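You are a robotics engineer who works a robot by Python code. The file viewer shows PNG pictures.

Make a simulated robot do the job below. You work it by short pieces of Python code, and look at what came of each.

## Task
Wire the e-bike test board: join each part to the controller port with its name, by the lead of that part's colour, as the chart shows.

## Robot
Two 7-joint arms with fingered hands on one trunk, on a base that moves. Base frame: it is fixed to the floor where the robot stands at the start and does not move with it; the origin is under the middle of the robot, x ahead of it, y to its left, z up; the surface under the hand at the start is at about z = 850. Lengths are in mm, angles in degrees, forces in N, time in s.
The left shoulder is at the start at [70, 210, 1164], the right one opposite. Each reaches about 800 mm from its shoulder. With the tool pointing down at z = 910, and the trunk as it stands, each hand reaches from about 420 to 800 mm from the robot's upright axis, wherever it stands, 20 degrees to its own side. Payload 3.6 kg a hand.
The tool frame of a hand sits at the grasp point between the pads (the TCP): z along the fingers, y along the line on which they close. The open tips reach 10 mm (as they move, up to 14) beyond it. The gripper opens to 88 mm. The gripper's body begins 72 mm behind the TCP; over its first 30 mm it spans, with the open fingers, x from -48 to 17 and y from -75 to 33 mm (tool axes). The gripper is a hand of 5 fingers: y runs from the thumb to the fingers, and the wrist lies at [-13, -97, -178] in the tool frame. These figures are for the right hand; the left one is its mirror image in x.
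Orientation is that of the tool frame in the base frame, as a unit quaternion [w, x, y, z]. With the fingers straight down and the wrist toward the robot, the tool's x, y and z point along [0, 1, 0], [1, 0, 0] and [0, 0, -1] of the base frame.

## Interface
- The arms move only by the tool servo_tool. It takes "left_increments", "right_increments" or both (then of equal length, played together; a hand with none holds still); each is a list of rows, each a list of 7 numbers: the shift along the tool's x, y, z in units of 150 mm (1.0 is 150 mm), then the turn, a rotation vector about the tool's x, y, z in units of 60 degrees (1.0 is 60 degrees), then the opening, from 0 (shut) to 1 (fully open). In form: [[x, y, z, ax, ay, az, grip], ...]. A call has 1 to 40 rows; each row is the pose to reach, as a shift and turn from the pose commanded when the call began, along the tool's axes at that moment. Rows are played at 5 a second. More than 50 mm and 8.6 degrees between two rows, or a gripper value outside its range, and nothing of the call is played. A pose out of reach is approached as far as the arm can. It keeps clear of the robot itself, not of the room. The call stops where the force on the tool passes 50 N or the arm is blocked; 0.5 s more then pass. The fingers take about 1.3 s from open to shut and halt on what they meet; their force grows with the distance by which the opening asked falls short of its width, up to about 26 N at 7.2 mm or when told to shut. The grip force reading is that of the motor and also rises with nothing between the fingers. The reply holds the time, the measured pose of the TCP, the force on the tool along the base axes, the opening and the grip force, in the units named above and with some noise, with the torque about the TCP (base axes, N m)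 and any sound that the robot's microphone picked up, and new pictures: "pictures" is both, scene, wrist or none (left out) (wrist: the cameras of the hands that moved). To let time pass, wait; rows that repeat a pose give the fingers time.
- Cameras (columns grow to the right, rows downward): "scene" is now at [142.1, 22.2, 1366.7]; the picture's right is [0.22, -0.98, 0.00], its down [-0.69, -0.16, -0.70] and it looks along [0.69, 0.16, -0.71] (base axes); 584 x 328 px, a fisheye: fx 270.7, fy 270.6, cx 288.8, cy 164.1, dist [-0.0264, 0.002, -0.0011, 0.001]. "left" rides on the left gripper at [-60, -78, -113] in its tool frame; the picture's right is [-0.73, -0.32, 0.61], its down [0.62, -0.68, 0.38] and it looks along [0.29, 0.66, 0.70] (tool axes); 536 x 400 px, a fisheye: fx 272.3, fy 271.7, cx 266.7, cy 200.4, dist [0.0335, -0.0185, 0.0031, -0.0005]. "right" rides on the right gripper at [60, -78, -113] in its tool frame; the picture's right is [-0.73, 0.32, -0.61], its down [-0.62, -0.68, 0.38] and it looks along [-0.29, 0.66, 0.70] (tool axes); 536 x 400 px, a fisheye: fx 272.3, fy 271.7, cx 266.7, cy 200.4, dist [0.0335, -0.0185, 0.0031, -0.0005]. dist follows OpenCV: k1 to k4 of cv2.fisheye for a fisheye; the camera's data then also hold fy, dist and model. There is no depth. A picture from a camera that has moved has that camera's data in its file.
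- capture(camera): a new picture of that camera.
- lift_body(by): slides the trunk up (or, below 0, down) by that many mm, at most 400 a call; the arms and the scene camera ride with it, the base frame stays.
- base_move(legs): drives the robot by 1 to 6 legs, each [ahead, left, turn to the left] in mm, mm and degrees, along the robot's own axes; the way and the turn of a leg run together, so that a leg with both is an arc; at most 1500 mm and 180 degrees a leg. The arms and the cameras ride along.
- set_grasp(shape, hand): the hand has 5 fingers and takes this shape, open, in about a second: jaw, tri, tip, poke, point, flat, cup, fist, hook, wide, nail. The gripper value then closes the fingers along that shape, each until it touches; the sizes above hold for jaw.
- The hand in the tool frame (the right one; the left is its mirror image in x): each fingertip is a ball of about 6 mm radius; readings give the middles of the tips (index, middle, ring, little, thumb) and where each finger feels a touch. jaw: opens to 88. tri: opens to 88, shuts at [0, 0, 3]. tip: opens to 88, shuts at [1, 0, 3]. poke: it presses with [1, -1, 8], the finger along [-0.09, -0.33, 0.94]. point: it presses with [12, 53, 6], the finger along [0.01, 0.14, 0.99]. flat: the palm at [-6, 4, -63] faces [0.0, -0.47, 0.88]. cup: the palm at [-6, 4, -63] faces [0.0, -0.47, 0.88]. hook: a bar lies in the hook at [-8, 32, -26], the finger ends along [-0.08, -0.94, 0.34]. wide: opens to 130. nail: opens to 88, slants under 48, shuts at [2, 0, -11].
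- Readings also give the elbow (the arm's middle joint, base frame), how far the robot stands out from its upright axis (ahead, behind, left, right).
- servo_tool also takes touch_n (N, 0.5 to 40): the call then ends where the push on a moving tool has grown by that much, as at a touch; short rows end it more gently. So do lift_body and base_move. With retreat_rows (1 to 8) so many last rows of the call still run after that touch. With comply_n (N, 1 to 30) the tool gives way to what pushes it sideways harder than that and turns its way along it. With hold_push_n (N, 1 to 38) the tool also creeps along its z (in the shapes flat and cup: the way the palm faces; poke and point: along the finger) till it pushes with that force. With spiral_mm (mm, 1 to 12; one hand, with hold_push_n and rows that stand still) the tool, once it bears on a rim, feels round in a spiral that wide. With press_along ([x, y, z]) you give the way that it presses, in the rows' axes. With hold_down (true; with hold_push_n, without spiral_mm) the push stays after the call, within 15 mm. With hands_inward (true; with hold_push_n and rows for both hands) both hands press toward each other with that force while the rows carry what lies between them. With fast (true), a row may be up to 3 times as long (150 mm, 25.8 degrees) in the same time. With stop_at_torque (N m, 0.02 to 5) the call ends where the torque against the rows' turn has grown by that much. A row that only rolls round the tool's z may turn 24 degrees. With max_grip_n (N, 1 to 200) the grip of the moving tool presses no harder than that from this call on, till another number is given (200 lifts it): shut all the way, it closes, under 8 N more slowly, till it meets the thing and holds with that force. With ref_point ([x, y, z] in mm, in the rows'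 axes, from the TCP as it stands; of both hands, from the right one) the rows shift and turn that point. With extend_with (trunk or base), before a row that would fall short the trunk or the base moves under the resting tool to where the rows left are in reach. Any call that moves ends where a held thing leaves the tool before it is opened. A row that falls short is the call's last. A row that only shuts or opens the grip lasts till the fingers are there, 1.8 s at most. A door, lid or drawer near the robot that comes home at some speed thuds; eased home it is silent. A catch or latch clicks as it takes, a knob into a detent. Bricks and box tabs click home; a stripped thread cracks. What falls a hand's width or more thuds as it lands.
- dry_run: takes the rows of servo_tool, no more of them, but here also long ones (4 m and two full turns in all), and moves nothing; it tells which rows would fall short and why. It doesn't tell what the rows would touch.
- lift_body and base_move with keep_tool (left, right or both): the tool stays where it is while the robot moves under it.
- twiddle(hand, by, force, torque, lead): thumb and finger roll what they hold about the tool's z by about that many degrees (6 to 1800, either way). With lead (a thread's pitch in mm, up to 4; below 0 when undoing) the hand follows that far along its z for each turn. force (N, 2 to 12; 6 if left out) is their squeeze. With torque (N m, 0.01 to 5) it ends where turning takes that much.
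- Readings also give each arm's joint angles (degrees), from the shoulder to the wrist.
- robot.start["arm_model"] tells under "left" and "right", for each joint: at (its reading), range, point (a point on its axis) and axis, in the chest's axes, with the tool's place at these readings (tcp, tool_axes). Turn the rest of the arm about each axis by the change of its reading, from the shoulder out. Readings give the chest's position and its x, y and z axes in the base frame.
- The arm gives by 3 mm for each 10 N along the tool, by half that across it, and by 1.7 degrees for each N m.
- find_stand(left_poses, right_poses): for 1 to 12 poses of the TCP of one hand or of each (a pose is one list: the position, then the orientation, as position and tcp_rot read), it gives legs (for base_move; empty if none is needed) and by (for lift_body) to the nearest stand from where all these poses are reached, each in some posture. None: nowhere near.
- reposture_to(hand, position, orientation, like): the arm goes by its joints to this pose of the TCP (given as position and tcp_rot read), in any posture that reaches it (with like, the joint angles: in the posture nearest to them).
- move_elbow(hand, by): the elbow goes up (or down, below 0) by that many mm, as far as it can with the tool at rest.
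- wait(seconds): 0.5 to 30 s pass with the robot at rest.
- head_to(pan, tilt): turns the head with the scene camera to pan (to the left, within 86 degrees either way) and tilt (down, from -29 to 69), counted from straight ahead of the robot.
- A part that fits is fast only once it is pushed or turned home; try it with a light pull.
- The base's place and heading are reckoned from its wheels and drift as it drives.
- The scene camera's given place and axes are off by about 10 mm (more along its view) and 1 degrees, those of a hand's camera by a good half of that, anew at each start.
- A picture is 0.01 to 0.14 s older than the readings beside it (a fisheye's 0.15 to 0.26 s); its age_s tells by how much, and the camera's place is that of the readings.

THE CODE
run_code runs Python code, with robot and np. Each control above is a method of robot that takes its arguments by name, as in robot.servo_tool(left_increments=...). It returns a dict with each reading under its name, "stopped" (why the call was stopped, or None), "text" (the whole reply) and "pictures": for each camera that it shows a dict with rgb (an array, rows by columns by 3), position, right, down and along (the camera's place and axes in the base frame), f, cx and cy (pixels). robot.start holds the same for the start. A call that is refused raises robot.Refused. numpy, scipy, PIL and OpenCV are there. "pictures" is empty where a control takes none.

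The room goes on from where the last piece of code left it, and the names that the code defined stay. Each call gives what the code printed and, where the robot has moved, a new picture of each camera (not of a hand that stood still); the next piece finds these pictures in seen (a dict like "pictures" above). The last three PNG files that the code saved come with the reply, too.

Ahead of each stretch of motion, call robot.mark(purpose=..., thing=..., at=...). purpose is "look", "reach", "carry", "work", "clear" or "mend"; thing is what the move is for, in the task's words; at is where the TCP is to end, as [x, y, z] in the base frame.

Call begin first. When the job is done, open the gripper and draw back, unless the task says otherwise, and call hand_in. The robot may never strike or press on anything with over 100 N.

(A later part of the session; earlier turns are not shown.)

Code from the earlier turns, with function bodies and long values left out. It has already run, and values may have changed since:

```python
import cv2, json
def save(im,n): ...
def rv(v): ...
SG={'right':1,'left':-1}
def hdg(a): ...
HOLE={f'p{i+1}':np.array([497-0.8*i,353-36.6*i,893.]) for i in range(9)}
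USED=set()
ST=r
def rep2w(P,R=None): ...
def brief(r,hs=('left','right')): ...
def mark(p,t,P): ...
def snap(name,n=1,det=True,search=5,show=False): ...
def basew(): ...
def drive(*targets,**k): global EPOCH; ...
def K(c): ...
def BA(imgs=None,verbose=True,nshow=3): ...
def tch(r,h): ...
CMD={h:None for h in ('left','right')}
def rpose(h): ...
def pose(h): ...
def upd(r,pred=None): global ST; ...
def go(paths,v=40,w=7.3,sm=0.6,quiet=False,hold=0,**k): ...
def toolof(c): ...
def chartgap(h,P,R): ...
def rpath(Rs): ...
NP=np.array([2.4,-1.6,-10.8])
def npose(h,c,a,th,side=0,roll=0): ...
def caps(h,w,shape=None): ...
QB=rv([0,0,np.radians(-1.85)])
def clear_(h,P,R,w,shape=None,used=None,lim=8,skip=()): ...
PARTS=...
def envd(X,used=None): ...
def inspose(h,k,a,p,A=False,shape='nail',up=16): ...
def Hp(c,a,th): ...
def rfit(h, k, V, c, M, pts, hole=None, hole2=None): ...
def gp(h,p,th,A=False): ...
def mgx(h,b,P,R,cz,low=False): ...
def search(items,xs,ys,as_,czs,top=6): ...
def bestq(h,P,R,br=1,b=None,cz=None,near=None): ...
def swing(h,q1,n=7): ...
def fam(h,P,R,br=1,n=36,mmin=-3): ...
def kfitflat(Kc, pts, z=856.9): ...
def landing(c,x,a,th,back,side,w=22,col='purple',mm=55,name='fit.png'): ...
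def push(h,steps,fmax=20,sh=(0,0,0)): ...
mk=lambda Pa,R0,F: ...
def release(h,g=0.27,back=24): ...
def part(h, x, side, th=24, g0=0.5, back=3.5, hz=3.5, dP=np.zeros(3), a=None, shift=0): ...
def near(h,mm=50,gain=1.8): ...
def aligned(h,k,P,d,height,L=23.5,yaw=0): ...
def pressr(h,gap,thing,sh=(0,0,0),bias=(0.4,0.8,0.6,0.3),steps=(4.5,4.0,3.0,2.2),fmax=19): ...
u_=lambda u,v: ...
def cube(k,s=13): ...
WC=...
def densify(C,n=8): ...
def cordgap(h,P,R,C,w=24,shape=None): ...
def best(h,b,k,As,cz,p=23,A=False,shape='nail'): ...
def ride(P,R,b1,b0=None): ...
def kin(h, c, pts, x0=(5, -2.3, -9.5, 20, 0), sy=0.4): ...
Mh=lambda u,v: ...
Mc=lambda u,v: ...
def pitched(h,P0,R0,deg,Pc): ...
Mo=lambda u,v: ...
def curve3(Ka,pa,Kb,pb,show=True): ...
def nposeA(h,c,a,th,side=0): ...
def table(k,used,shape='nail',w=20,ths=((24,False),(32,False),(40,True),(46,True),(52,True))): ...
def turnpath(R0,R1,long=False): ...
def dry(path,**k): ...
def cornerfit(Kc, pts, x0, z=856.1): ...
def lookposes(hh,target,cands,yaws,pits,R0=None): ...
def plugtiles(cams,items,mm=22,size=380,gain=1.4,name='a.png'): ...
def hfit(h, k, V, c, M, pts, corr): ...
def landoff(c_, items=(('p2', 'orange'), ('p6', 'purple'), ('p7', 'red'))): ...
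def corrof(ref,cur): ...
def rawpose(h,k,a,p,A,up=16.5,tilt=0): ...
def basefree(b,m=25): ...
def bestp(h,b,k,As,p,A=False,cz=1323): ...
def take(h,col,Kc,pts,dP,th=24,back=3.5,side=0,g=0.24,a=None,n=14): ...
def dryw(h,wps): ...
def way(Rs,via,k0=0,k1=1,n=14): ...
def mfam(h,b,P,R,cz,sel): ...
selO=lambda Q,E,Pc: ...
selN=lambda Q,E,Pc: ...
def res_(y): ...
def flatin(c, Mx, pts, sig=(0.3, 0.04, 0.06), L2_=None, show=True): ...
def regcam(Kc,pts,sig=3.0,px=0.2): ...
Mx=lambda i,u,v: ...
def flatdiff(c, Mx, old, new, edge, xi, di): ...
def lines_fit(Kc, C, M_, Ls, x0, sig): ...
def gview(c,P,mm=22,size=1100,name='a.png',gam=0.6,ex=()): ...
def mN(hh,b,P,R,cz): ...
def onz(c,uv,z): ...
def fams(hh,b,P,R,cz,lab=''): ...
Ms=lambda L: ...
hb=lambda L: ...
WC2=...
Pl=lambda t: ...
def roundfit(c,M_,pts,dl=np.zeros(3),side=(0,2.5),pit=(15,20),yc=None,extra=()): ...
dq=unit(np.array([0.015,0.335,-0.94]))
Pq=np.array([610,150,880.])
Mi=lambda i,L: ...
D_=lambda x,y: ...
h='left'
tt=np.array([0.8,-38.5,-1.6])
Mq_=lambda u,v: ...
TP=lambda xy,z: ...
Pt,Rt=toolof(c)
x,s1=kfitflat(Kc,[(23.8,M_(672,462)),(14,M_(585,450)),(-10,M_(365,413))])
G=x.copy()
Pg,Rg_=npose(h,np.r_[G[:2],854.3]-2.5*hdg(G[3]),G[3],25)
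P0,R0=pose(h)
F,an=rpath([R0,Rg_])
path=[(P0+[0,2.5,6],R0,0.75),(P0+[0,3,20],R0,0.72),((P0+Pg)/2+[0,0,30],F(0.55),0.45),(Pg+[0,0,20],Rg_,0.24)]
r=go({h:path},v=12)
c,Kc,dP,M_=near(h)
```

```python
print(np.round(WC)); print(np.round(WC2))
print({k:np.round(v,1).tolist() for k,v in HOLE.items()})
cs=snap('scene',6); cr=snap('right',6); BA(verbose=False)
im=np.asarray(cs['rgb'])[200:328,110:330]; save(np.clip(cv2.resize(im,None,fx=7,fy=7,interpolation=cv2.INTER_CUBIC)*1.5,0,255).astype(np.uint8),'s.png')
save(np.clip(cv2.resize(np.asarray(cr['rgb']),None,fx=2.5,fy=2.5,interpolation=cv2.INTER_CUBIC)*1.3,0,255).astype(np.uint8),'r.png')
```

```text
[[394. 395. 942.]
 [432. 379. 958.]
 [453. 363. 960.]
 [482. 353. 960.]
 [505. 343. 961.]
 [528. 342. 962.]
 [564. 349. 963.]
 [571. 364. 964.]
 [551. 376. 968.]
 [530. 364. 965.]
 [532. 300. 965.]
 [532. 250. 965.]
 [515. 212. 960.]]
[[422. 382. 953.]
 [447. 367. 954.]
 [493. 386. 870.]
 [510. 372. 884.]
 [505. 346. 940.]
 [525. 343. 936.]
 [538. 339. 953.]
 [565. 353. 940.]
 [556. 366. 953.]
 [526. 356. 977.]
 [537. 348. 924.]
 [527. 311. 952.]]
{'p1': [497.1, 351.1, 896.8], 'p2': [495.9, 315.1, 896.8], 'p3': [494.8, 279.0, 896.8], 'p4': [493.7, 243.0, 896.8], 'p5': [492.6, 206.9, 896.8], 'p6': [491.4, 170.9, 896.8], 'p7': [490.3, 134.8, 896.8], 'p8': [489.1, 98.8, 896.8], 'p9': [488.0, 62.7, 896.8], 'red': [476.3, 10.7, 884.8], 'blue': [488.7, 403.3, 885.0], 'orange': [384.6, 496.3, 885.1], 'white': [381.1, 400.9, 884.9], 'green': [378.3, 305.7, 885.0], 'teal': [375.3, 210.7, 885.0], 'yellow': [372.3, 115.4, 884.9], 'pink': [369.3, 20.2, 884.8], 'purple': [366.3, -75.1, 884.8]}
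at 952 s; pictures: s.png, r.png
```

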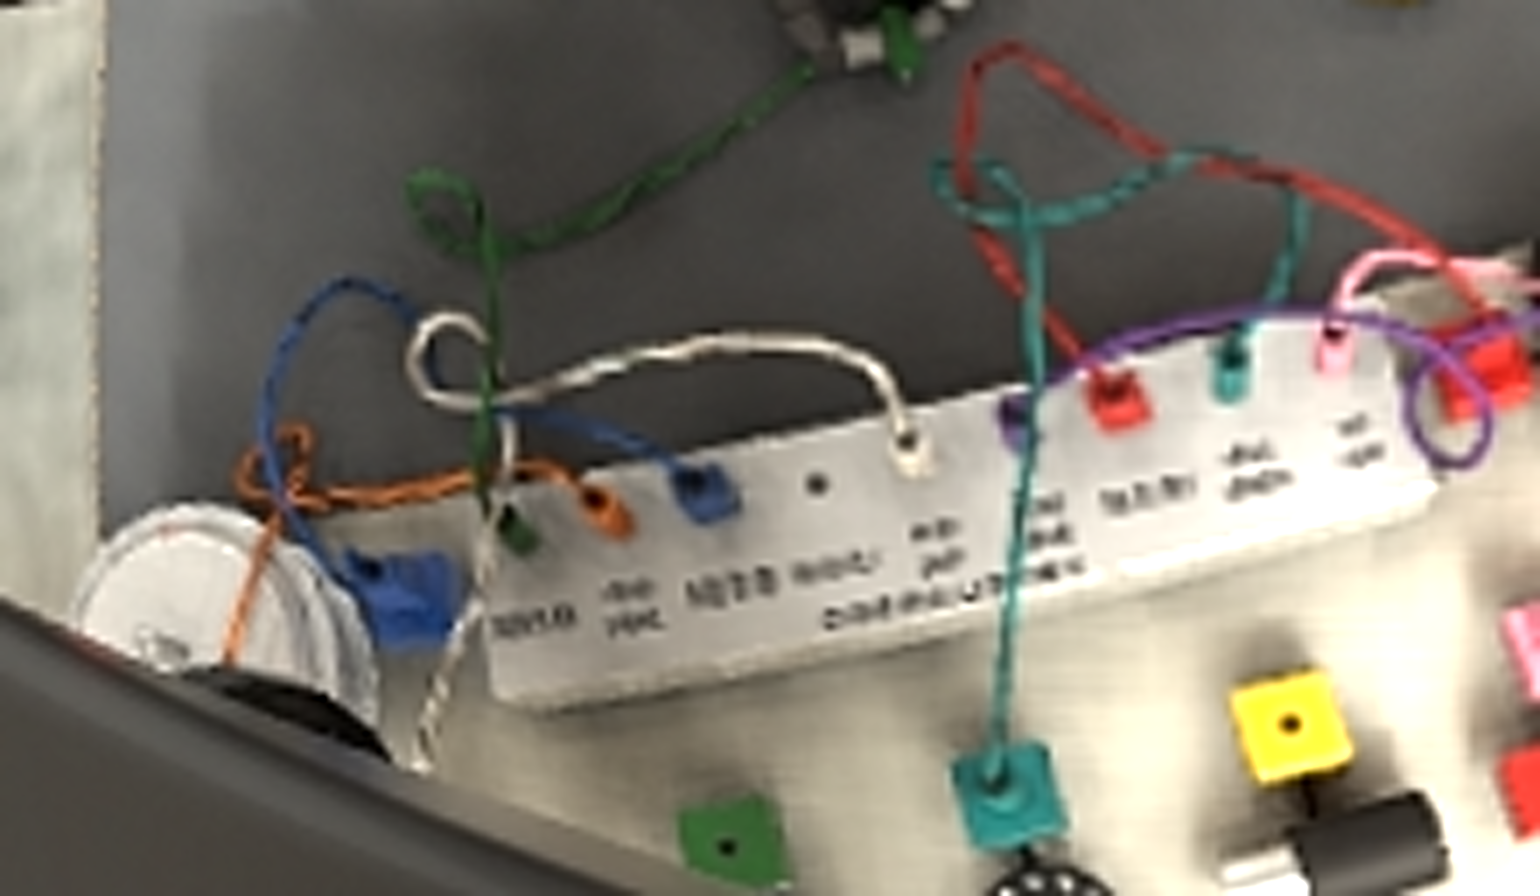

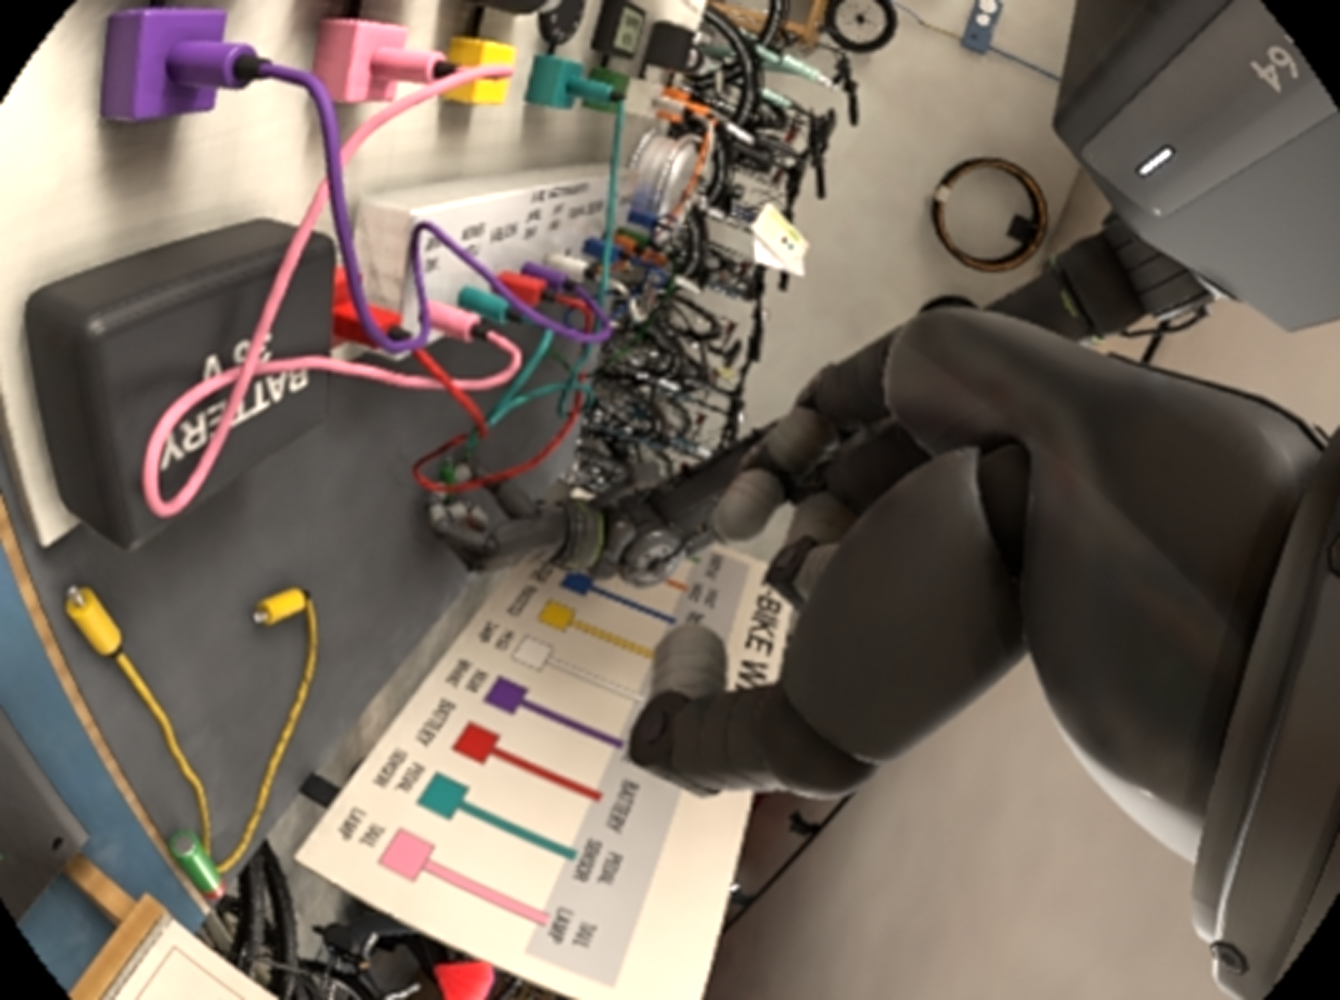

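```python
def densify(C,st=4):
    C=np.array(C,float); return np.vstack([a+np.outer(np.linspace(0,1,max(2,int(np.linalg.norm(b-a)/st))),b-a) for a,b in zip(C,C[1:])])
WCd=densify(np.vstack([[381,401,921],WC])); OCd=densify([[385,496,921],[400,492,938],[440,478,942],[490,462,938],[525,450,930]])
def cordgap(h,P,R,C,w=8):
    X,r_,N=caps(h,w); X=P+X@R.T; D=np.linalg.norm(X[:,None]-C[None],axis=2).min(1)-r_-2.2; i=D.argmin(); return int(round(D[i])),str(N[i])
b=basew()
for p in (25,32):
  for a in (-90,-75,-65,-58,-50,-40,-30,-20,-10,0):
    P,R=inspose(h,'green',a,p,up=16.5)
    print(p,a,clear_(h,P,R,8,skip=('Sgreen',)),'white',cordgap(h,P,R,WCd),'orange',cordgap(h,P,R,OCd),'m',[int(mN(h,b,P,R,cz)) for cz in (1325,1390)])
```

```text
25 -90 [(-20.1, 'motor', 'cam'), (4.4, 'Sblue', 'cam'), (7.0, 'plug_white', 'palm')] white (-17, 'thenar') orange (11, 'wrist') m [32, 35]
25 -75 [(-18.9, 'motor', 'cam'), (5.4, 'plug_white', 'palm')] white (-12, 'thenar') orange (7, 'wrist') m [30, 40]
25 -65 [(-0.1, 'motor', 'cam'), (7.4, 'plug_white', 'thenar')] white (-1, 'thenar') orange (11, 'wrist') m [29, 42]
25 -58 [] white (6, 'wrist') orange (15, 'wrist') m [28, 38]
25 -50 [(-5.5, 'part_orange', 'cam')] white (15, 'wrist') orange (27, 'wrist') m [27, 36]
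25 -40 [(0.1, 'part_orange', 'cam'), (3.1, 'part_white', 'cam')] white (28, 'wrist') orange (50, 'wrist') m [26, 32]
25 -30 [(-6.7, 'part_white', 'cam')] white (34, 'th3') orange (74, 'wrist') m [24, 27]
25 -20 [(6.1, 'part_white', 'cam')] white (39, 'th3') orange (98, 'wrist') m [-97, -97]
25 -10 [] white (46, 'th3') orange (122, 'wrist') m [-97, -97]
25 0 [] white (55, 'th3') orange (143, 'wrist') m [-97, -97]
32 -90 [(-20.2, 'motor', 'cam')] white (-10, 'palm') orange (27, 'arm') m [27, 42]
32 -75 [(-18.9, 'motor', 'cam')] white (-4, 'thenar') orange (23, 'arm') m [25, 40]
32 -65 [(-0.1, 'motor', 'cam')] white (3, 'thenar') orange (27, 'arm') m [24, 39]
32 -58 [] white (8, 'wrist') orange (26, 'cam') m [24, 39]
32 -50 [(5.1, 'part_orange', 'cam')] white (16, 'wrist') orange (33, 'cam') m [23, 38]
32 -40 [(5.2, 'part_white', 'cam')] white (28, 'wrist') orange (52, 'cam') m [22, 37]
32 -30 [(-2.8, 'part_white', 'cam')] white (34, 'th3') orange (76, 'cam') m [21, 31]
32 -20 [] white (39, 'th3') orange (100, 'wrist') m [-97, -97]
32 -10 [] white (46, 'th3') orange (122, 'wrist') m [-97, -97]
32 0 [] white (53, 'th3') orange (142, 'wrist') m [-97, -97]
at 952 s; pictures: none, as the robot has not moved
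```

```python
def los(h,P,R,k):
    C=P+R@np.array([60*SG[h],-78,-113.]); T=HOLE[k]+[0,0,3]; X=C+np.outer(np.linspace(0.12,0.85,50),T-C)
    return np.round(C).astype(int).tolist(),sorted([(round(float(d.min()),1),kk) for kk,d in envd(X).items() if kk!='S'+k])[:2]
for p in (25,32):
  for a in (-58,-20,-15,-10,0):
    P,R=inspose(h,'green',a,p,up=16.5)
    print(p,a,clear_(h,P,R,8,skip=('Sgreen',),lim=16),los(h,P,R,'green'))
for bb in ([163,198,-30],[100,198,-30],[60,198,-30],[100,150,-15],[60,150,-15],[60,150,0],[100,120,0],[20,150,-10],[40,200,-20]):
    s=str(bb)
    for a in (-20,-12,-5):
        P,R=inspose(h,'green',a,27,up=16.5); s+=' | %d '%a+str([int(mN(h,np.array(bb,float),P,R,cz)) for cz in (1260,1325,1390)])
    print(s)
print(PARTS)
```

```text
25 -58 [(9.2, 'part_orange', 'cam'), (11.0, 'plug_white', 'thenar'), (12.5, 'Sorange', 'cam'), (15.4, 'Swhite', 'cam')] ([381, 445, 892], [(-5.6, 'plug_white'), (5.8, 'Swhite')])
25 -20 [(6.1, 'part_white', 'cam')] ([295, 418, 892], [(-2.4, 'part_white'), (10.0, 'part_green')])
25 -15 [(15.2, 'part_white', 'cam')] ([285, 410, 892], [(4.8, 'part_white'), (9.3, 'part_green')])
25 -10 [] ([276, 401, 892], [(9.2, 'part_green'), (13.5, 'part_white')])
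25 0 [] ([261, 382, 892], [(9.0, 'part_green'), (28.1, 'board')])
32 -58 [(14.9, 'part_orange', 'cam')] ([381, 446, 907], [(-5.4, 'plug_white'), (13.9, 'Swhite')])
32 -20 [(8.0, 'part_white', 'cam')] ([294, 418, 907], [(3.1, 'part_white'), (13.8, 'part_green')])
32 -15 [] ([285, 410, 907], [(6.0, 'part_white'), (13.2, 'part_green')])
32 -10 [] ([276, 401, 907], [(12.8, 'part_green'), (14.0, 'part_white')])
32 0 [] ([261, 382, 907], [(12.2, 'part_green'), (30.3, 'board')])
[163, 198, -30] | -20 [-97, -97, -97] | -12 [-97, -97, -97] | -5 [-97, -97, -97]
[100, 198, -30] | -20 [9, 23, 31] | -12 [-97, -97, -97] | -5 [-97, -97, -97]
[60, 198, -30] | -20 [10, 24, 31] | -12 [9, 23, 33] | -5 [-97, -97, -97]
[100, 150, -15] | -20 [11, 25, 39] | -12 [10, 23, 39] | -5 [-97, -97, -97]
[60, 150, -15] | -20 [14, 27, 42] | -12 [11, 25, 40] | -5 [10, 23, 39]
[60, 150, 0] | -20 [16, 30, 45] | -12 [14, 27, 43] | -5 [12, 26, 41]
[100, 120, 0] | -20 [15, 28, 44] | -12 [12, 26, 41] | -5 [10, 24, 40]
[20, 150, -10] | -20 [18, 31, 46] | -12 [15, 28, 44] | -5 [13, 26, 42]
[40, 200, -20] | -20 [11, 25, 41] | -12 [-97, -97, -97] | -5 [-97, -97, -97]
{'orange': (-48, 24, 34, 890), 'white': (-46, 20, 19, 898), 'green': (-50, 22, 29, 880), 'teal': (-48, 25, 25, 872), 'yellow': (-46, 16, 36, 891), 'pink': (-44, 15, 33, 885), 'purple': (-48, 24, 34, 890)}
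at 952 s; pictures: none, as the robot has not moved
```

```python
table('p4',USED|{'green'}); table('yellow',USED|{'green','p4'})
for p in (25,32):
  for a in (-75,-60,-45,-30,-20,-10,0,10):
    P,R=inspose(h,'yellow',a,p,up=16.5)
    print(p,a,clear_(h,P,R,8,skip=('Syellow',),lim=12),los(h,P,R,'yellow'))
T={'gs':inspose(h,'green',-11,25,up=16.5),'Y1':npose(h,[648,-14,854.3],250,30),'p4':inspose(h,'p4',-85,30,up=17),'ys':inspose(h,'yellow',-12,25,up=17)}
for bb in ([110,120,0],[110,100,-10],[130,90,-10],[130,60,-15],[150,60,0],[90,130,-12],[130,100,5],[150,30,-10]):
    print(bb,' '.join(k+str([int(mN(h,np.array(bb,float),P,R,cz)) for cz in ((1200,1260,1325) if k=='Y1' else (1325,1390))]) for k,(P,R) in T.items()))
```

```text
p4 left nail B24 [] | B32 [(-90, -80), (90, 100)] | A40 [(-125, -125)] | A46 [(-130, -115)] | A52 [(-135, -115)]
   p4 right nail B24 [] | B32 [(-105, -95), (75, 85)] | A40 [(120, 120)] | A46 [(110, 125)] | A52 [(110, 135)]
   yellow left nail B24 [(-75, 85), (120, 140)] | B32 [(-75, 140)] | A40 [(-115, -115), (-75, -60), (105, 120), (135, 135)] | A46 [(-135, -60), (90, 165)] | A52 [(-180, -175), (-150, -50), (85, 175)]
   yellow right nail B24 [(-140, 20), (55, 70)] | B32 [(-140, 70)] | A40 [(-120, -110), (60, 70), (110, 115)] | A46 [(-170, -95), (55, 130)] | A52 [(-180, -90), (50, 145), (175, 175)]
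25 -75 [(2.9, 'ctrl', 'cam'), (5.3, 'part_yellow', 'idx2'), (5.3, 'plug_teal', 'palm')] ([416, 248, 892], [(10.0, 'Steal'), (20.1, 'plug_teal')])
25 -60 [(5.8, 'part_yellow', 'idx2'), (9.7, 'plug_teal', 'thenar')] ([380, 255, 892], [(-4.4, 'plug_teal'), (5.7, 'Steal')])
25 -45 [(5.4, 'part_green', 'cam'), (6.6, 'part_yellow', 'idx2'), (10.6, 'part_teal', 'cam')] ([344, 252, 892], [(7.2, 'Steal'), (15.8, 'plug_teal')])
25 -30 [(5.5, 'part_teal', 'cam'), (7.7, 'part_yellow', 'idx2')] ([309, 240, 892], [(9.0, 'part_yellow'), (18.4, 'part_teal')])
25 -20 [(8.0, 'part_yellow', 'idx3'), (9.9, 'part_teal', 'cam')] ([289, 227, 892], [(1.3, 'part_yellow'), (18.8, 'part_teal')])
25 -10 [(8.6, 'part_yellow', 'idx3')] ([270, 211, 892], [(-1.7, 'part_yellow'), (19.7, 'part_teal')])
25 0 [(10.4, 'part_yellow', 'idx3')] ([255, 192, 892], [(-1.9, 'part_yellow'), (28.0, 'board')])
25 10 [(10.9, 'part_yellow', 'th2')] ([244, 170, 892], [(-2.0, 'part_yellow'), (28.0, 'board')])
32 -75 [(5.9, 'part_yellow', 'idx2'), (6.0, 'ctrl', 'cam')] ([416, 248, 907], [(16.1, 'Steal'), (20.0, 'plug_teal')])
32 -60 [(6.4, 'part_yellow', 'idx2')] ([380, 255, 907], [(-4.4, 'plug_teal'), (13.8, 'Steal')])
32 -45 [(7.6, 'part_yellow', 'idx2')] ([343, 252, 907], [(14.6, 'Steal'), (15.9, 'plug_teal')])
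32 -30 [(9.3, 'part_yellow', 'idx2')] ([309, 240, 907], [(9.5, 'part_yellow'), (26.3, 'part_teal')])
32 -20 [(10.4, 'part_yellow', 'idx3')] ([288, 227, 907], [(3.3, 'part_yellow'), (27.6, 'part_teal')])
32 -10 [(11.2, 'part_yellow', 'idx3')] ([270, 211, 907], [(2.2, 'part_yellow'), (29.6, 'part_teal')])
32 0 [] ([255, 192, 907], [(1.7, 'part_yellow'), (30.2, 'board')])
32 10 [] ([244, 170, 907], [(1.3, 'part_yellow'), (30.2, 'board')])
[110, 120, 0] gs[26, 42] Y1[33, 29, -98] p4[12, 8] ys[-97, -97]
[110, 100, -10] gs[28, 36] Y1[47, 47, 41] p4[14, 12] ys[-97, -97]
[130, 90, -10] gs[28, 36] Y1[46, 49, 45] p4[16, 14] ys[-97, -97]
[130, 60, -15] gs[23, 24] Y1[42, 49, 56] p4[13, 11] ys[-97, -97]
[150, 60, 0] gs[30, 39] Y1[46, 43, 38] p4[11, 9] ys[-97, -97]
[90, 130, -12] gs[26, 41] Y1[47, 43, 36] p4[16, 12] ys[-97, -97]
[130, 100, 5] gs[27, 43] Y1[31, 28, -98] p4[11, 8] ys[-97, -97]
[150, 30, -10] gs[24, 25] Y1[39, 48, 56] p4[10, 9] ys[-97, -97]
at 952 s; pictures: none, as the robot has not moved
```

```python
T={'gs':inspose(h,'green',-12,25,up=16.5),'Y1':npose(h,[648,-14,854.3],250,30),'p4':inspose(h,'p4',-83,32,up=17),'ys':inspose(h,'yellow',-45,30,up=17)}
for bb in ([100,110,-15],[100,130,-20],[80,130,-20],[80,110,-25],[60,130,-25],[60,150,-20],[100,100,-25],[40,140,-20],[60,170,-30],[70,150,-28]):
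    print(bb,' '.join(k+str([int(mN(h,np.array(bb,float),P,R,cz)) for cz in ((1260,1325) if k=='Y1' else (1325,1360,1390))]) for k,(P,R) in T.items()))
```

```text
[100, 110, -15] gs[28, 33, 34] Y1[50, 46] p4[19, 16, 16] ys[23, 31, 39]
[100, 130, -20] gs[27, 31, 32] Y1[49, 49] p4[23, 20, 20] ys[22, 30, 38]
[80, 130, -20] gs[27, 30, 32] Y1[51, 47] p4[19, 17, 17] ys[24, 32, 39]
[80, 110, -25] gs[17, 20, 25] Y1[51, 58] p4[17, 18, 15] ys[23, 31, 38]
[60, 130, -25] gs[27, 29, 30] Y1[52, 52] p4[17, 17, 14] ys[24, 32, 39]
[60, 150, -20] gs[26, 34, 37] Y1[49, 41] p4[19, 17, 15] ys[26, 34, 41]
[100, 100, -25] gs[18, 19, 20] Y1[50, 60] p4[19, 20, 17] ys[-97, -97, -97]
[40, 140, -20] gs[28, 36, 39] Y1[49, 36] p4[14, 13, 10] ys[28, 36, 43]
[60, 170, -30] gs[22, 24, 26] Y1[52, 52] p4[23, 21, 20] ys[24, 32, 39]
[70, 150, -28] gs[25, 26, 28] Y1[51, 55] p4[22, 19, 19] ys[23, 31, 38]
at 952 s; pictures: none, as the robot has not moved
```

```python
Pe,Re=inspose(h,'green',-12,25,up=48)
P0,R0=pose(h); F,an=rpath([R0,Re]); pcT=NP*[SG[h],1,1]
PP=lambda pin,k:(np.array(pin,float)-F(k)@pcT,F(k),0)
pin0=P0+R0@pcT
path=[PP(pin0+[0,0,25],0),PP(pin0+[-2,6,70],0.12),PP([668,202,980],0.33),PP([655,215,1018],0.55)]
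print(an,dry({h:path},v=20)); 
for P,R,g in path: fams(h,basew(),P,R,1325,'gap %d'%chartgap(h,P,R))
b2=np.array([100,135,-20.])
for pin,k in (([590,250,1018],0.55),([520,275,1018],0.72),([450,295,1005],0.9),([395,304,965],1),([378,306,933],1)):
    P,R,g=PP(pin,k); fams(h,b2,P,R,1325,'k%.2f'%k); print('   ',cordgap(h,P,R,WCd))
```

```text
91.87390041081626 (True, 'every row is in reach')
gap 59 | out+ m40 [57, 52, -98, 73, -41, 40, 120] | out- m34 [50, 53, -86, 73, 129, -43, -55] | in+ m3 [81, -4, 142, 73, 104, 77, 57] | in- m3 [81, -4, 142, 73, -76, -77, -123]
gap 88 | out+ m42 [64, 62, -101, 90, -56, 31, 130] | out- m45 [53, 62, -86, 90, 115, -36, -46]
gap 149 | out+ m27 [4, 57, -19, 112, -107, 53, 144] | out- m32 [31, 72, -57, 112, 81, -34, -29]
gap 211 | out+ m16 [-13, 48, 1, 128, -124, 56, 136] | out- m16 [11, 80, -40, 128, 47, -29, -12] | in- m1 [-64, 104, 25, 128, 13, -18, 34]
k0.55 | out+ m22 [4, 79, -30, 121, -101, 28, 130] | out- m22 [4, 79, -30, 121, 79, -28, -50] | in+ m4 [-62, 102, 25, 121, -105, 8, 144] | in- m4 [-62, 102, 25, 121, 75, -8, -36]
    (69, 'th2')
k0.72 | out+ m7 [34, 96, -82, 136, 148, 12, -136] | out- m7 [88, 98, -133, 136, 1, -10, 7] | in+ m7 [-39, 38, 21, 136, -112, 49, 98] | in- m7 [-39, 38, 21, 136, 68, -49, -82]
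    (45, 'th1')
k0.90 | out+ m4 [52, 99, -124, 139, 94, 33, -115] | out- m4 [52, 99, -124, 139, -86, -33, 65] | in+ m4 [143, 79, 138, 139, 97, 47, -113] | in- m4 [143, 79, 138, 139, -83, -47, 67]
    (51, 'th2')
k1.00 | out+ m13 [1, 87, -93, 131, 81, 55, -122] | out- m13 [1, 87, -93, 131, -99, -55, 58] | in+ m5 [-61, -1, 28, 131, -79, 52, 11] | in- m3 [-61, -1, 28, 131, 101, -52, -169]
    (50, 'th2')
k1.00 | out+ m19 [-27, 80, -65, 124, 76, 53, -120] | out- m19 [-27, 80, -65, 124, -104, -53, 60] | in+ m17 [153, 100, 115, 124, 76, 53, -120] | in- m17 [153, 100, 115, 124, -104, -53, 60]
    (47, 'th3')
at 952 s; pictures: scene
```

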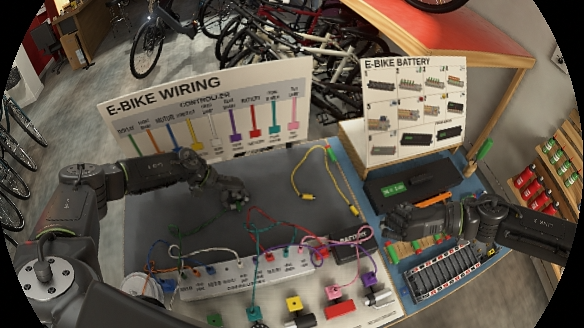

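```python
b1=basew(); 
def ridep(P,R,b1,b2,dz=0):
    Rz=rv([0,0,np.radians(b2[2]-b1[2])]); return np.r_[b2[:2],dz]+Rz@(P-np.r_[b1[:2],0]),Rz@R
P1,R1=ridep(P0,R0,b1,b2,90); print(P1+R1@pcT)
F,an=rpath([R1,Re]); print(an)
for cz in (1415,):
  for pin,k in ((P1+R1@pcT,0),([612,222,985],0.15),([590,245,1012],0.4),([520,275,1015],0.65),([450,295,1003],0.87),([395,304,965],1),([378,306,933],1),([378,306,902],1)):
    P,R,g=PP(pin,k); fams(h,b2,P,R,cz,'k%.2f %s'%(k,cordgap(h,P,R,WCd)))
print(ridep(*pose('right'),b1,b2,90)[0])
```

```text
[611.64 204.35 945.91]
94.18834322130866
k0.00 (66, 'th2') | out+ m41 [57, 49, -102, 67, -33, 39, 113] | out- m35 [45, 49, -81, 67, 127, -45, -58] | in+ m2 [75, -4, 139, 67, 108, 78, 59] | in- m2 [75, -4, 139, 67, -72, -78, -121]
k0.15 (67, 'th2') | out+ m49 [53, 60, -91, 85, -56, 32, 120] | out- m44 [43, 60, -77, 85, 115, -36, -55] | in+ m2 [87, -4, 145, 85, 108, 74, 35] | in- m2 [87, -4, 145, 85, -72, -74, -145]
k0.40 (62, 'th2') | out+ m38 [8, 66, -39, 106, -97, 31, 128] | out- m38 [8, 66, -39, 106, 83, -31, -52]
k0.65 (42, 'th1') | out+ m22 [-36, 62, -7, 122, -123, 15, 121] | out- m22 [-36, 62, -7, 122, 57, -15, -59] | in+ m17 [-29, 12, 21, 122, -117, 64, 80] | in- m17 [-29, 12, 21, 122, 63, -64, -100]
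k0.87 (49, 'th2') | out+ m21 [-37, 77, -36, 122, 86, 30, -109] | out- m21 [-37, 77, -36, 122, -94, -30, 71] | in+ m20 [-46, 3, 25, 122, -96, 53, 35] | in- m20 [-46, 3, 25, 122, 84, -53, -145]
k1.00 (50, 'th2') | out+ m32 [-32, 69, -53, 111, 67, 45, -111] | out- m32 [-32, 69, -53, 111, -113, -45, 69] | in+ m20 [148, 111, 127, 111, 67, 45, -111] | in- m20 [148, 111, 127, 111, -113, -45, 69]
k1.00 (47, 'th3') | out+ m32 [-25, 64, -63, 103, 65, 49, -109] | out- m32 [-25, 64, -63, 103, -115, -49, 71] | in+ m16 [-50, -4, 25, 103, -73, 56, -11] | in- m15 [145, 119, 131, 103, -122, -44, 75]
k1.00 (45, 'th3') | out+ m33 [-25, 59, -60, 95, 59, 48, -104] | out- m33 [-25, 59, -60, 95, -121, -48, 76] | in+ m18 [-47, 0, 22, 95, -68, 55, -17] | in- m15 [155, 121, 120, 95, -121, -48, 76]
[ 434.94 -107.54 1157.32]
at 952 s; pictures: none, as the robot has not moved
```

```python
mark('carry','green lead to display socket',P0+[0,0,90])
r=upd(robot.lift_body(by=90)); brief(r); 
for a in ('left','right'): CMD[a]=rpose(a)
tch(r,h)
if not r['stopped'] and r[h+'_gripper_width']>4:
    mark('carry','green lead to display socket',P1)
    r=drive([100,135,-20])
    for a in ('left','right'): CMD[a]=rpose(a)
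    tch(r,h); print(basew(),pose(h)[0])
```

```text
t 953.7 stopped: None | base [162.9, 197.6, -30.6] chest z 1404.2
  >> left_touch [[-3.2, 4.1, -8.9], None, None, None, [-2.0, -9.3, -10.5]]
  >> right hand out of reach, approached as far as the arm can row 1
  left [680.62 174.86 923.3 ] F [-0.2, 0.0, -0.6] w 6.2 gf 7.2 q [ 50  50 -90  67 -45  42 118]
  right [ 453.16  -98.65 1143.3 ] F [-0.4, -1.1, -0.1] w 25.0 gf 0.0 q [  86   69 -120  122  -16   25    2]
   w 6.2 gf 7.2 tips [-2.9, 8.3, -10.7] [-2.2, -13.4, -10.5] touch [[-3.2, 4.1, -8.9], None, None, None, [-2.0, -9.3, -10.5]]
t 955.7 stopped: None | base [98.9, 131.3, -20.7] chest z 1402.9
  >> left_touch [[-2.7, 3.9, -10.2], None, None, None, [-3.3, -8.9, -10.6]]
  left [612.2  203.75 922.2 ] F [0.3, 0.7, -0.6] w 6.2 gf 7.1 q [ 50  50 -90  67 -45  42 118]
  right [ 436.81 -105.17 1144.1 ] F [-0.1, -0.3, 0.0] w 25.0 gf 0.0 q [  87   70 -120  122  -16   25    2]
   w 6.2 gf 7.1 tips [-2.9, 8.3, -10.7] [-2.2, -13.4, -10.5] touch [[-2.7, 3.9, -10.2], None, None, None, [-3.3, -8.9, -10.6]]
[101.42 132.43 -20.27] [612.2  203.75 922.2 ]
at 956 s; pictures: scene, right, left
```

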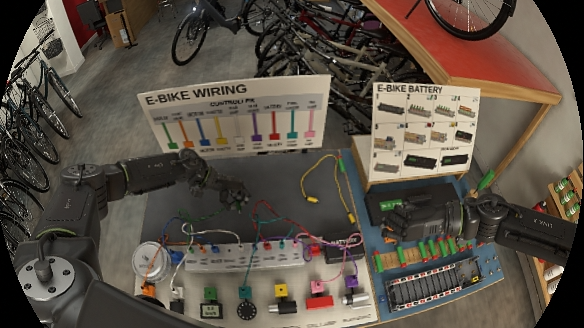

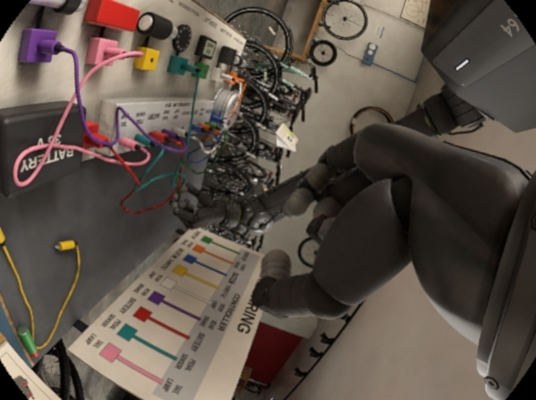

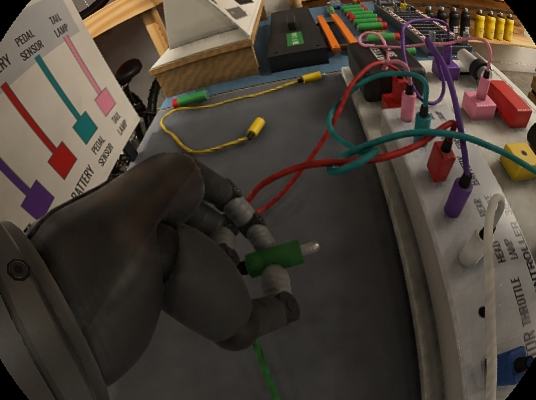

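```python
cs=snap('scene',6); cl=snap('left',3); cr=snap('right',4); BA(verbose=True)
P0,R0=pose(h); Pe,Re=inspose(h,'green',-12,25,up=48); F,an=rpath([R0,Re])
path=[PP(*a) for a in (([613,212,962],0.03),([610,226,990],0.17),([585,248,1012],0.42),([520,275,1015],0.66),([452,294,1004],0.88),([398,303,970],1),([380,305.5,937],1))]
print(an,dry({h:path},v=22))
im=np.asarray(cs['rgb'])[170:328,110:330]; save(np.clip(cv2.resize(im,None,fx=6,fy=6,interpolation=cv2.INTER_CUBIC)*1.5,0,255).astype(np.uint8),'s.png')
```

```text
left [-6.22 -6.71  4.57 -0.31  0.39  0.04] sd [0.1  0.09 0.12 0.02 0.02 0.02]
right [-4.01  5.69  2.6  -0.12 -0.25  0.05] sd [0.12 0.13 0.15 0.02 0.02 0.02]
EP [0.11 4.02 0.24] [0.86 1.06 0.14] p1 [497.09 351.08 896.78] p9 [487.99  62.72 896.82] [0.35 0.34 0.09] row z 885.0
scene 3 rms 0.05 max 0.08 jit [ 0.12 -0.12  0.18  0.07  0.11  0.02]
scene 3 rms 0.03 max 0.06 jit [ 0.29 -0.31 -0.12  0.17  0.11 -0.11]
right 2 rms 0.07 max 0.12 jit [ 0.15  0.03  0.01 -0.03  0.1   0.04]
94.2376267980368 (True, 'every row is in reach')
at 956 s; pictures: scene, s.png
```

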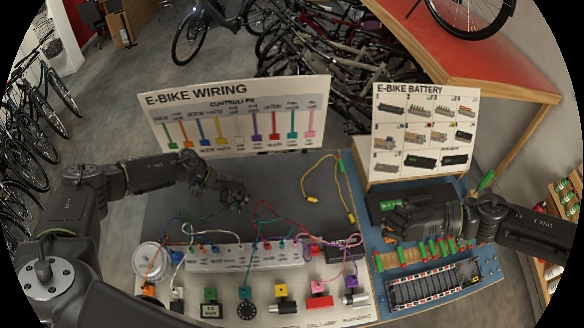

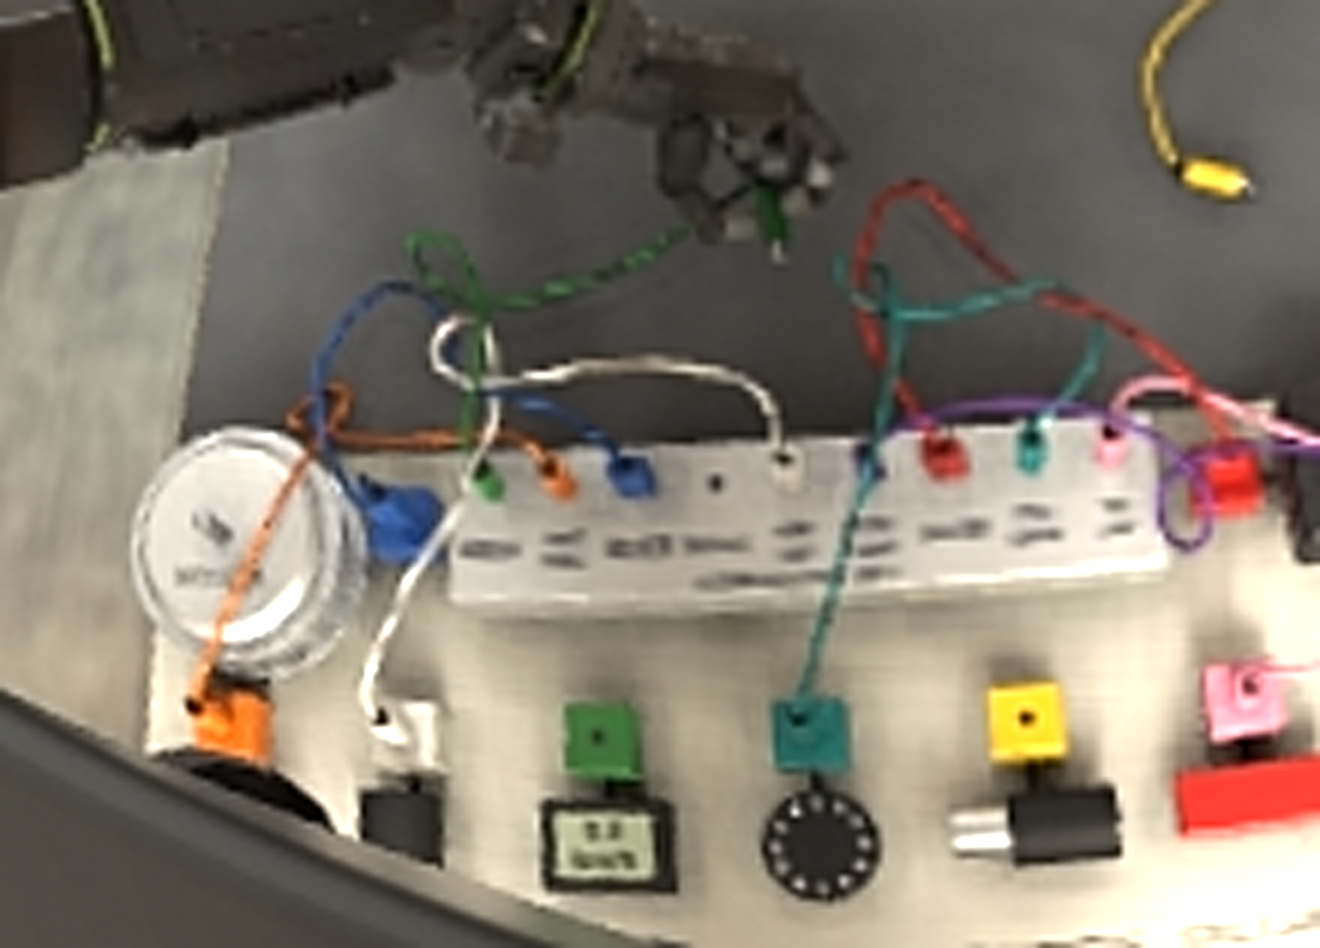

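```python
mark('carry','green lead to display socket',path[-1][0])
r=go({h:path},v=20); tch(r,h)
c=snap(h,3); cs=snap('scene',6); BA(verbose=False)
M_=gview(c,HOLE['green']+[0,0,32],mm=45,size=1000,ex=[HOLE['green']])
im=np.asarray(cs['rgb'])[170:328,110:330]; save(np.clip(cv2.resize(im,None,fx=6,fy=6,interpolation=cv2.INTER_CUBIC)*1.5,0,255).astype(np.uint8),'s.png')
```

```text
t 961.4 stopped: None | base [98.9, 131.3, -20.7] chest z 1404.7
  >> left_touch [[-3.2, 5.3, -9.9], None, None, None, [-3.6, -7.5, -9.7]]
  >> left joints allow a turn about the tool's z of [70.0, -120.0]
  left [390.04 302.19 935.15] F [0.5, -0.3, 0.0] w 6.0 gf 7.1 q [ -56   46  -16  107 -156  -29   99]
   w 6.0 gf 7.1 tips [-2.9, 8.3, -10.7] [-2.4, -12.5, -11.2] touch [[-3.2, 5.3, -9.9], None, None, None, [-3.6, -7.5, -9.7]]
at 962 s; pictures: scene, left, a.png, s.png
```

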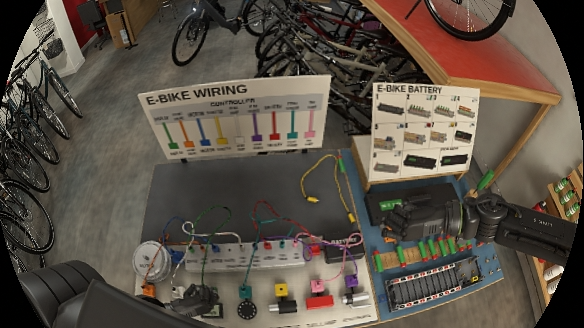

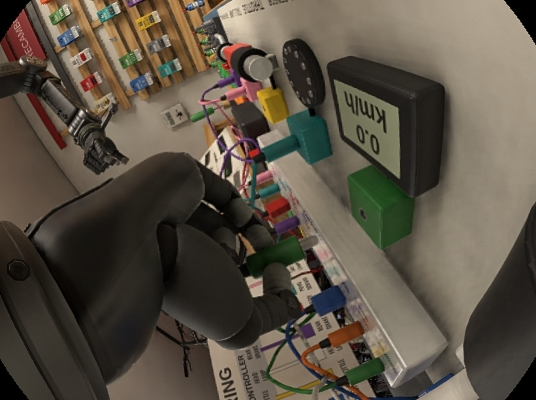

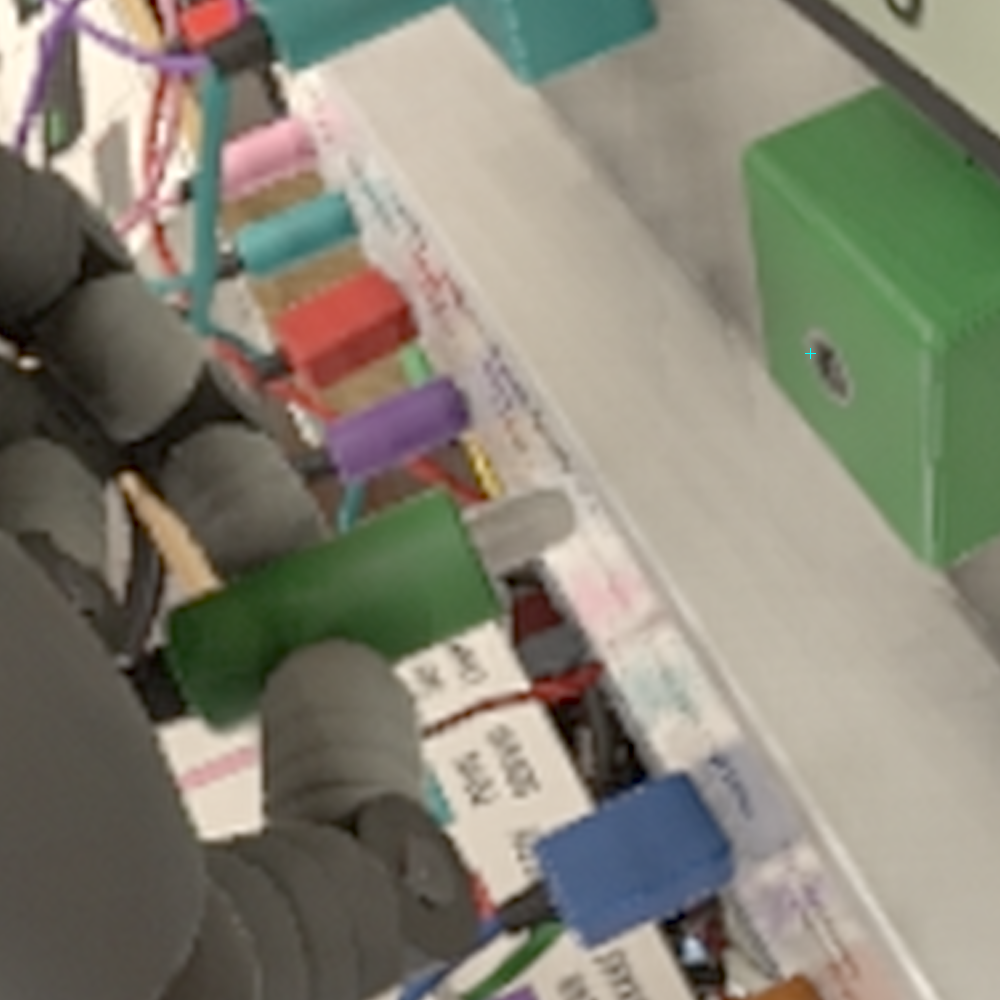

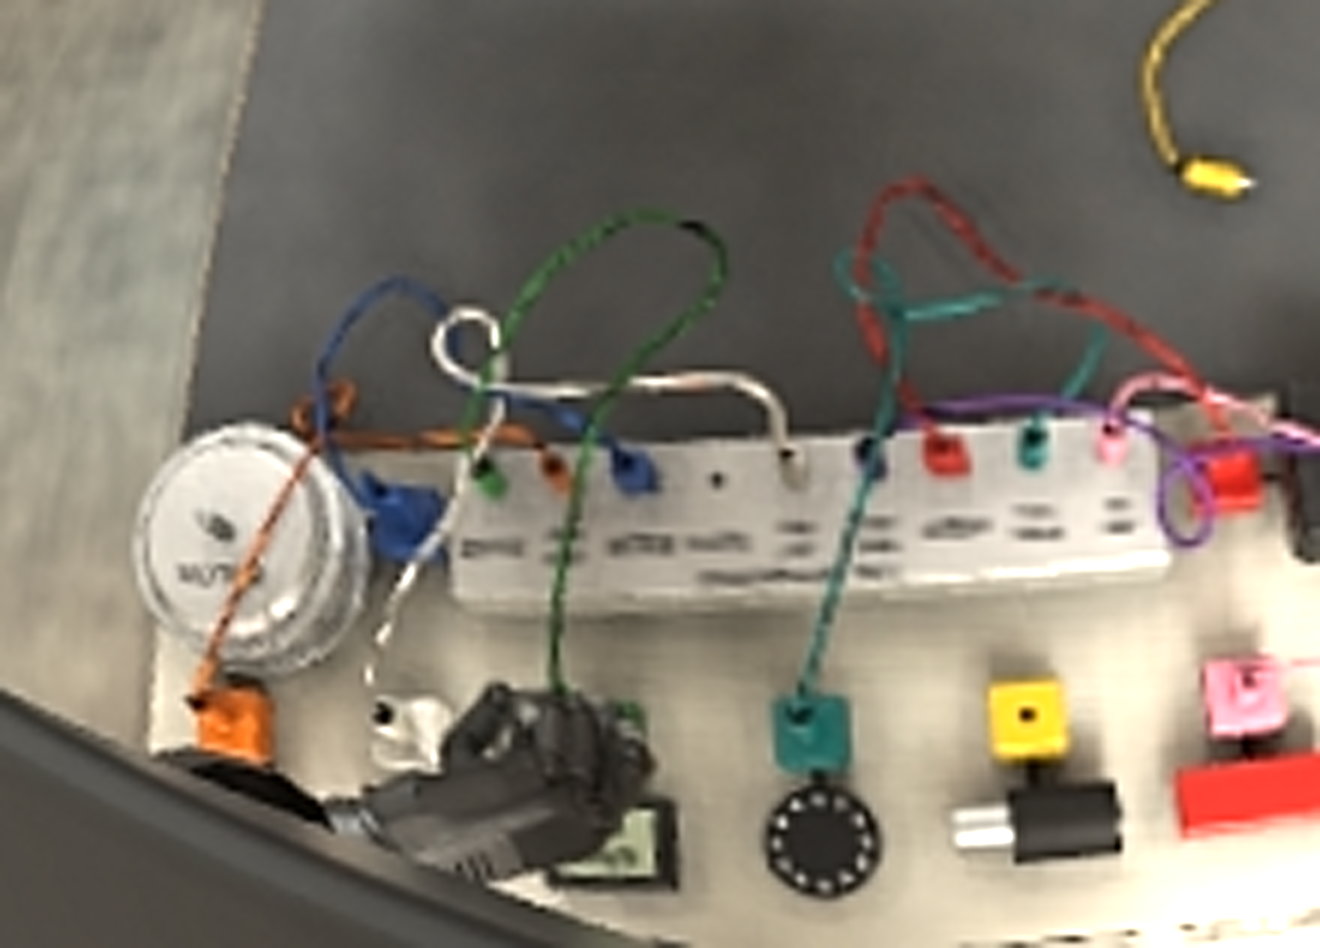

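```python
print(c['obs'],c['jit'],ST[h+'_elbow'] if h+'_elbow' in ST else [k for k in ST])
Kc=K(c); Pt,Rt=toolof(c); print(Pt,pose(h)[0],rep2w(*rpose(h))[0])
Pq,dq,xi,dt_=roundfit(c,M_,[(24.2,(577,510)),(14,(472,551)),(-14,(192,668))],side=(-3,3),pit=(25,6))
print(Pq,dq,'pin end',Pq+24.2*dq)
sh=regcam(Kc,[(HOLE['green'],M_(831,369))]); 
print('hole by ray at z885',onz(Kc,M_(831,369),885)[0])
# block corners
cor=[HOLE['green']+QB@[i*15,j*15,0] for i,j in ((1,1),(1,-1),(-1,-1),(-1,1))]
corb=[p-[0,0,24.5] for p in cor]
M2=gview(c,HOLE['green']-[0,0,8],mm=32,size=1000,ex=cor+corb+[HOLE['green']],name='b.png')
```

```text
Traceback (most recent call last):
  File "code522", line 1, in <module>
    print(c['obs'],c['jit'],ST[h+'_elbow'] if h+'_elbow' in ST else [k for k in ST])
                   ~^^^^^^^
KeyError: 'jit'
at 962 s; pictures: none, as the robot has not moved
```

```python
print(c.get('obs'),ST.get(h+'_elbow'))
Kc=K(c); Pt,Rt=toolof(c); print(Pt,pose(h)[0],rep2w(*rpose(h))[0])
Pq,dq,xi,dt_=roundfit(c,M_,[(24.2,(577,510)),(14,(472,551)),(-14,(192,668))],side=(-3,3),pit=(25,6))
print(Pq,dq,'pin end',Pq+24.2*dq)
sh=regcam(Kc,[(HOLE['green'],M_(831,369))]); 
print('hole by ray at z885',onz(Kc,M_(831,369),885)[0])
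cor=[HOLE['green']+QB@[i*15,j*15,0] for i,j in ((1,1),(1,-1),(-1,-1),(-1,1))]
corb=[p-[0,0,24.5] for p in cor]
M2=gview(c,HOLE['green']-[0,0,8],mm=32,size=1000,ex=cor+corb+[HOLE['green']],name='b.png')
M3=gview(c,HOLE['teal']+[0,0,5],mm=42,size=900,ex=[HOLE['teal']+QB@[i*15,j*15,0] for i,j in ((1,1),(1,-1),(-1,-1),(-1,1))]+[HOLE['teal'],HOLE['teal']+[0,0,28],HOLE['yellow']],name='c.png')
```

```text
{'green': array([362.35, 213.98])} [160.2, 567.4, 1259.1]
[388.5  304.92 935.51] [390.09 302.05 935.15] [389.65 303.22 936.4 ]
xi [-4.4  -1.21 -7.56] pitch 28.5 side 0.3 yc -1.6 res 1.7
[380.26 307.97 934.7 ] [ 0.06 -0.02 -1.  ] pin end [381.74 307.57 910.55]
shift [-1.17 -1.87  1.06] res [0.01]
hole by ray at z885 [377.07 309.73 885.  ]
at 962 s; pictures: b.png, c.png
```

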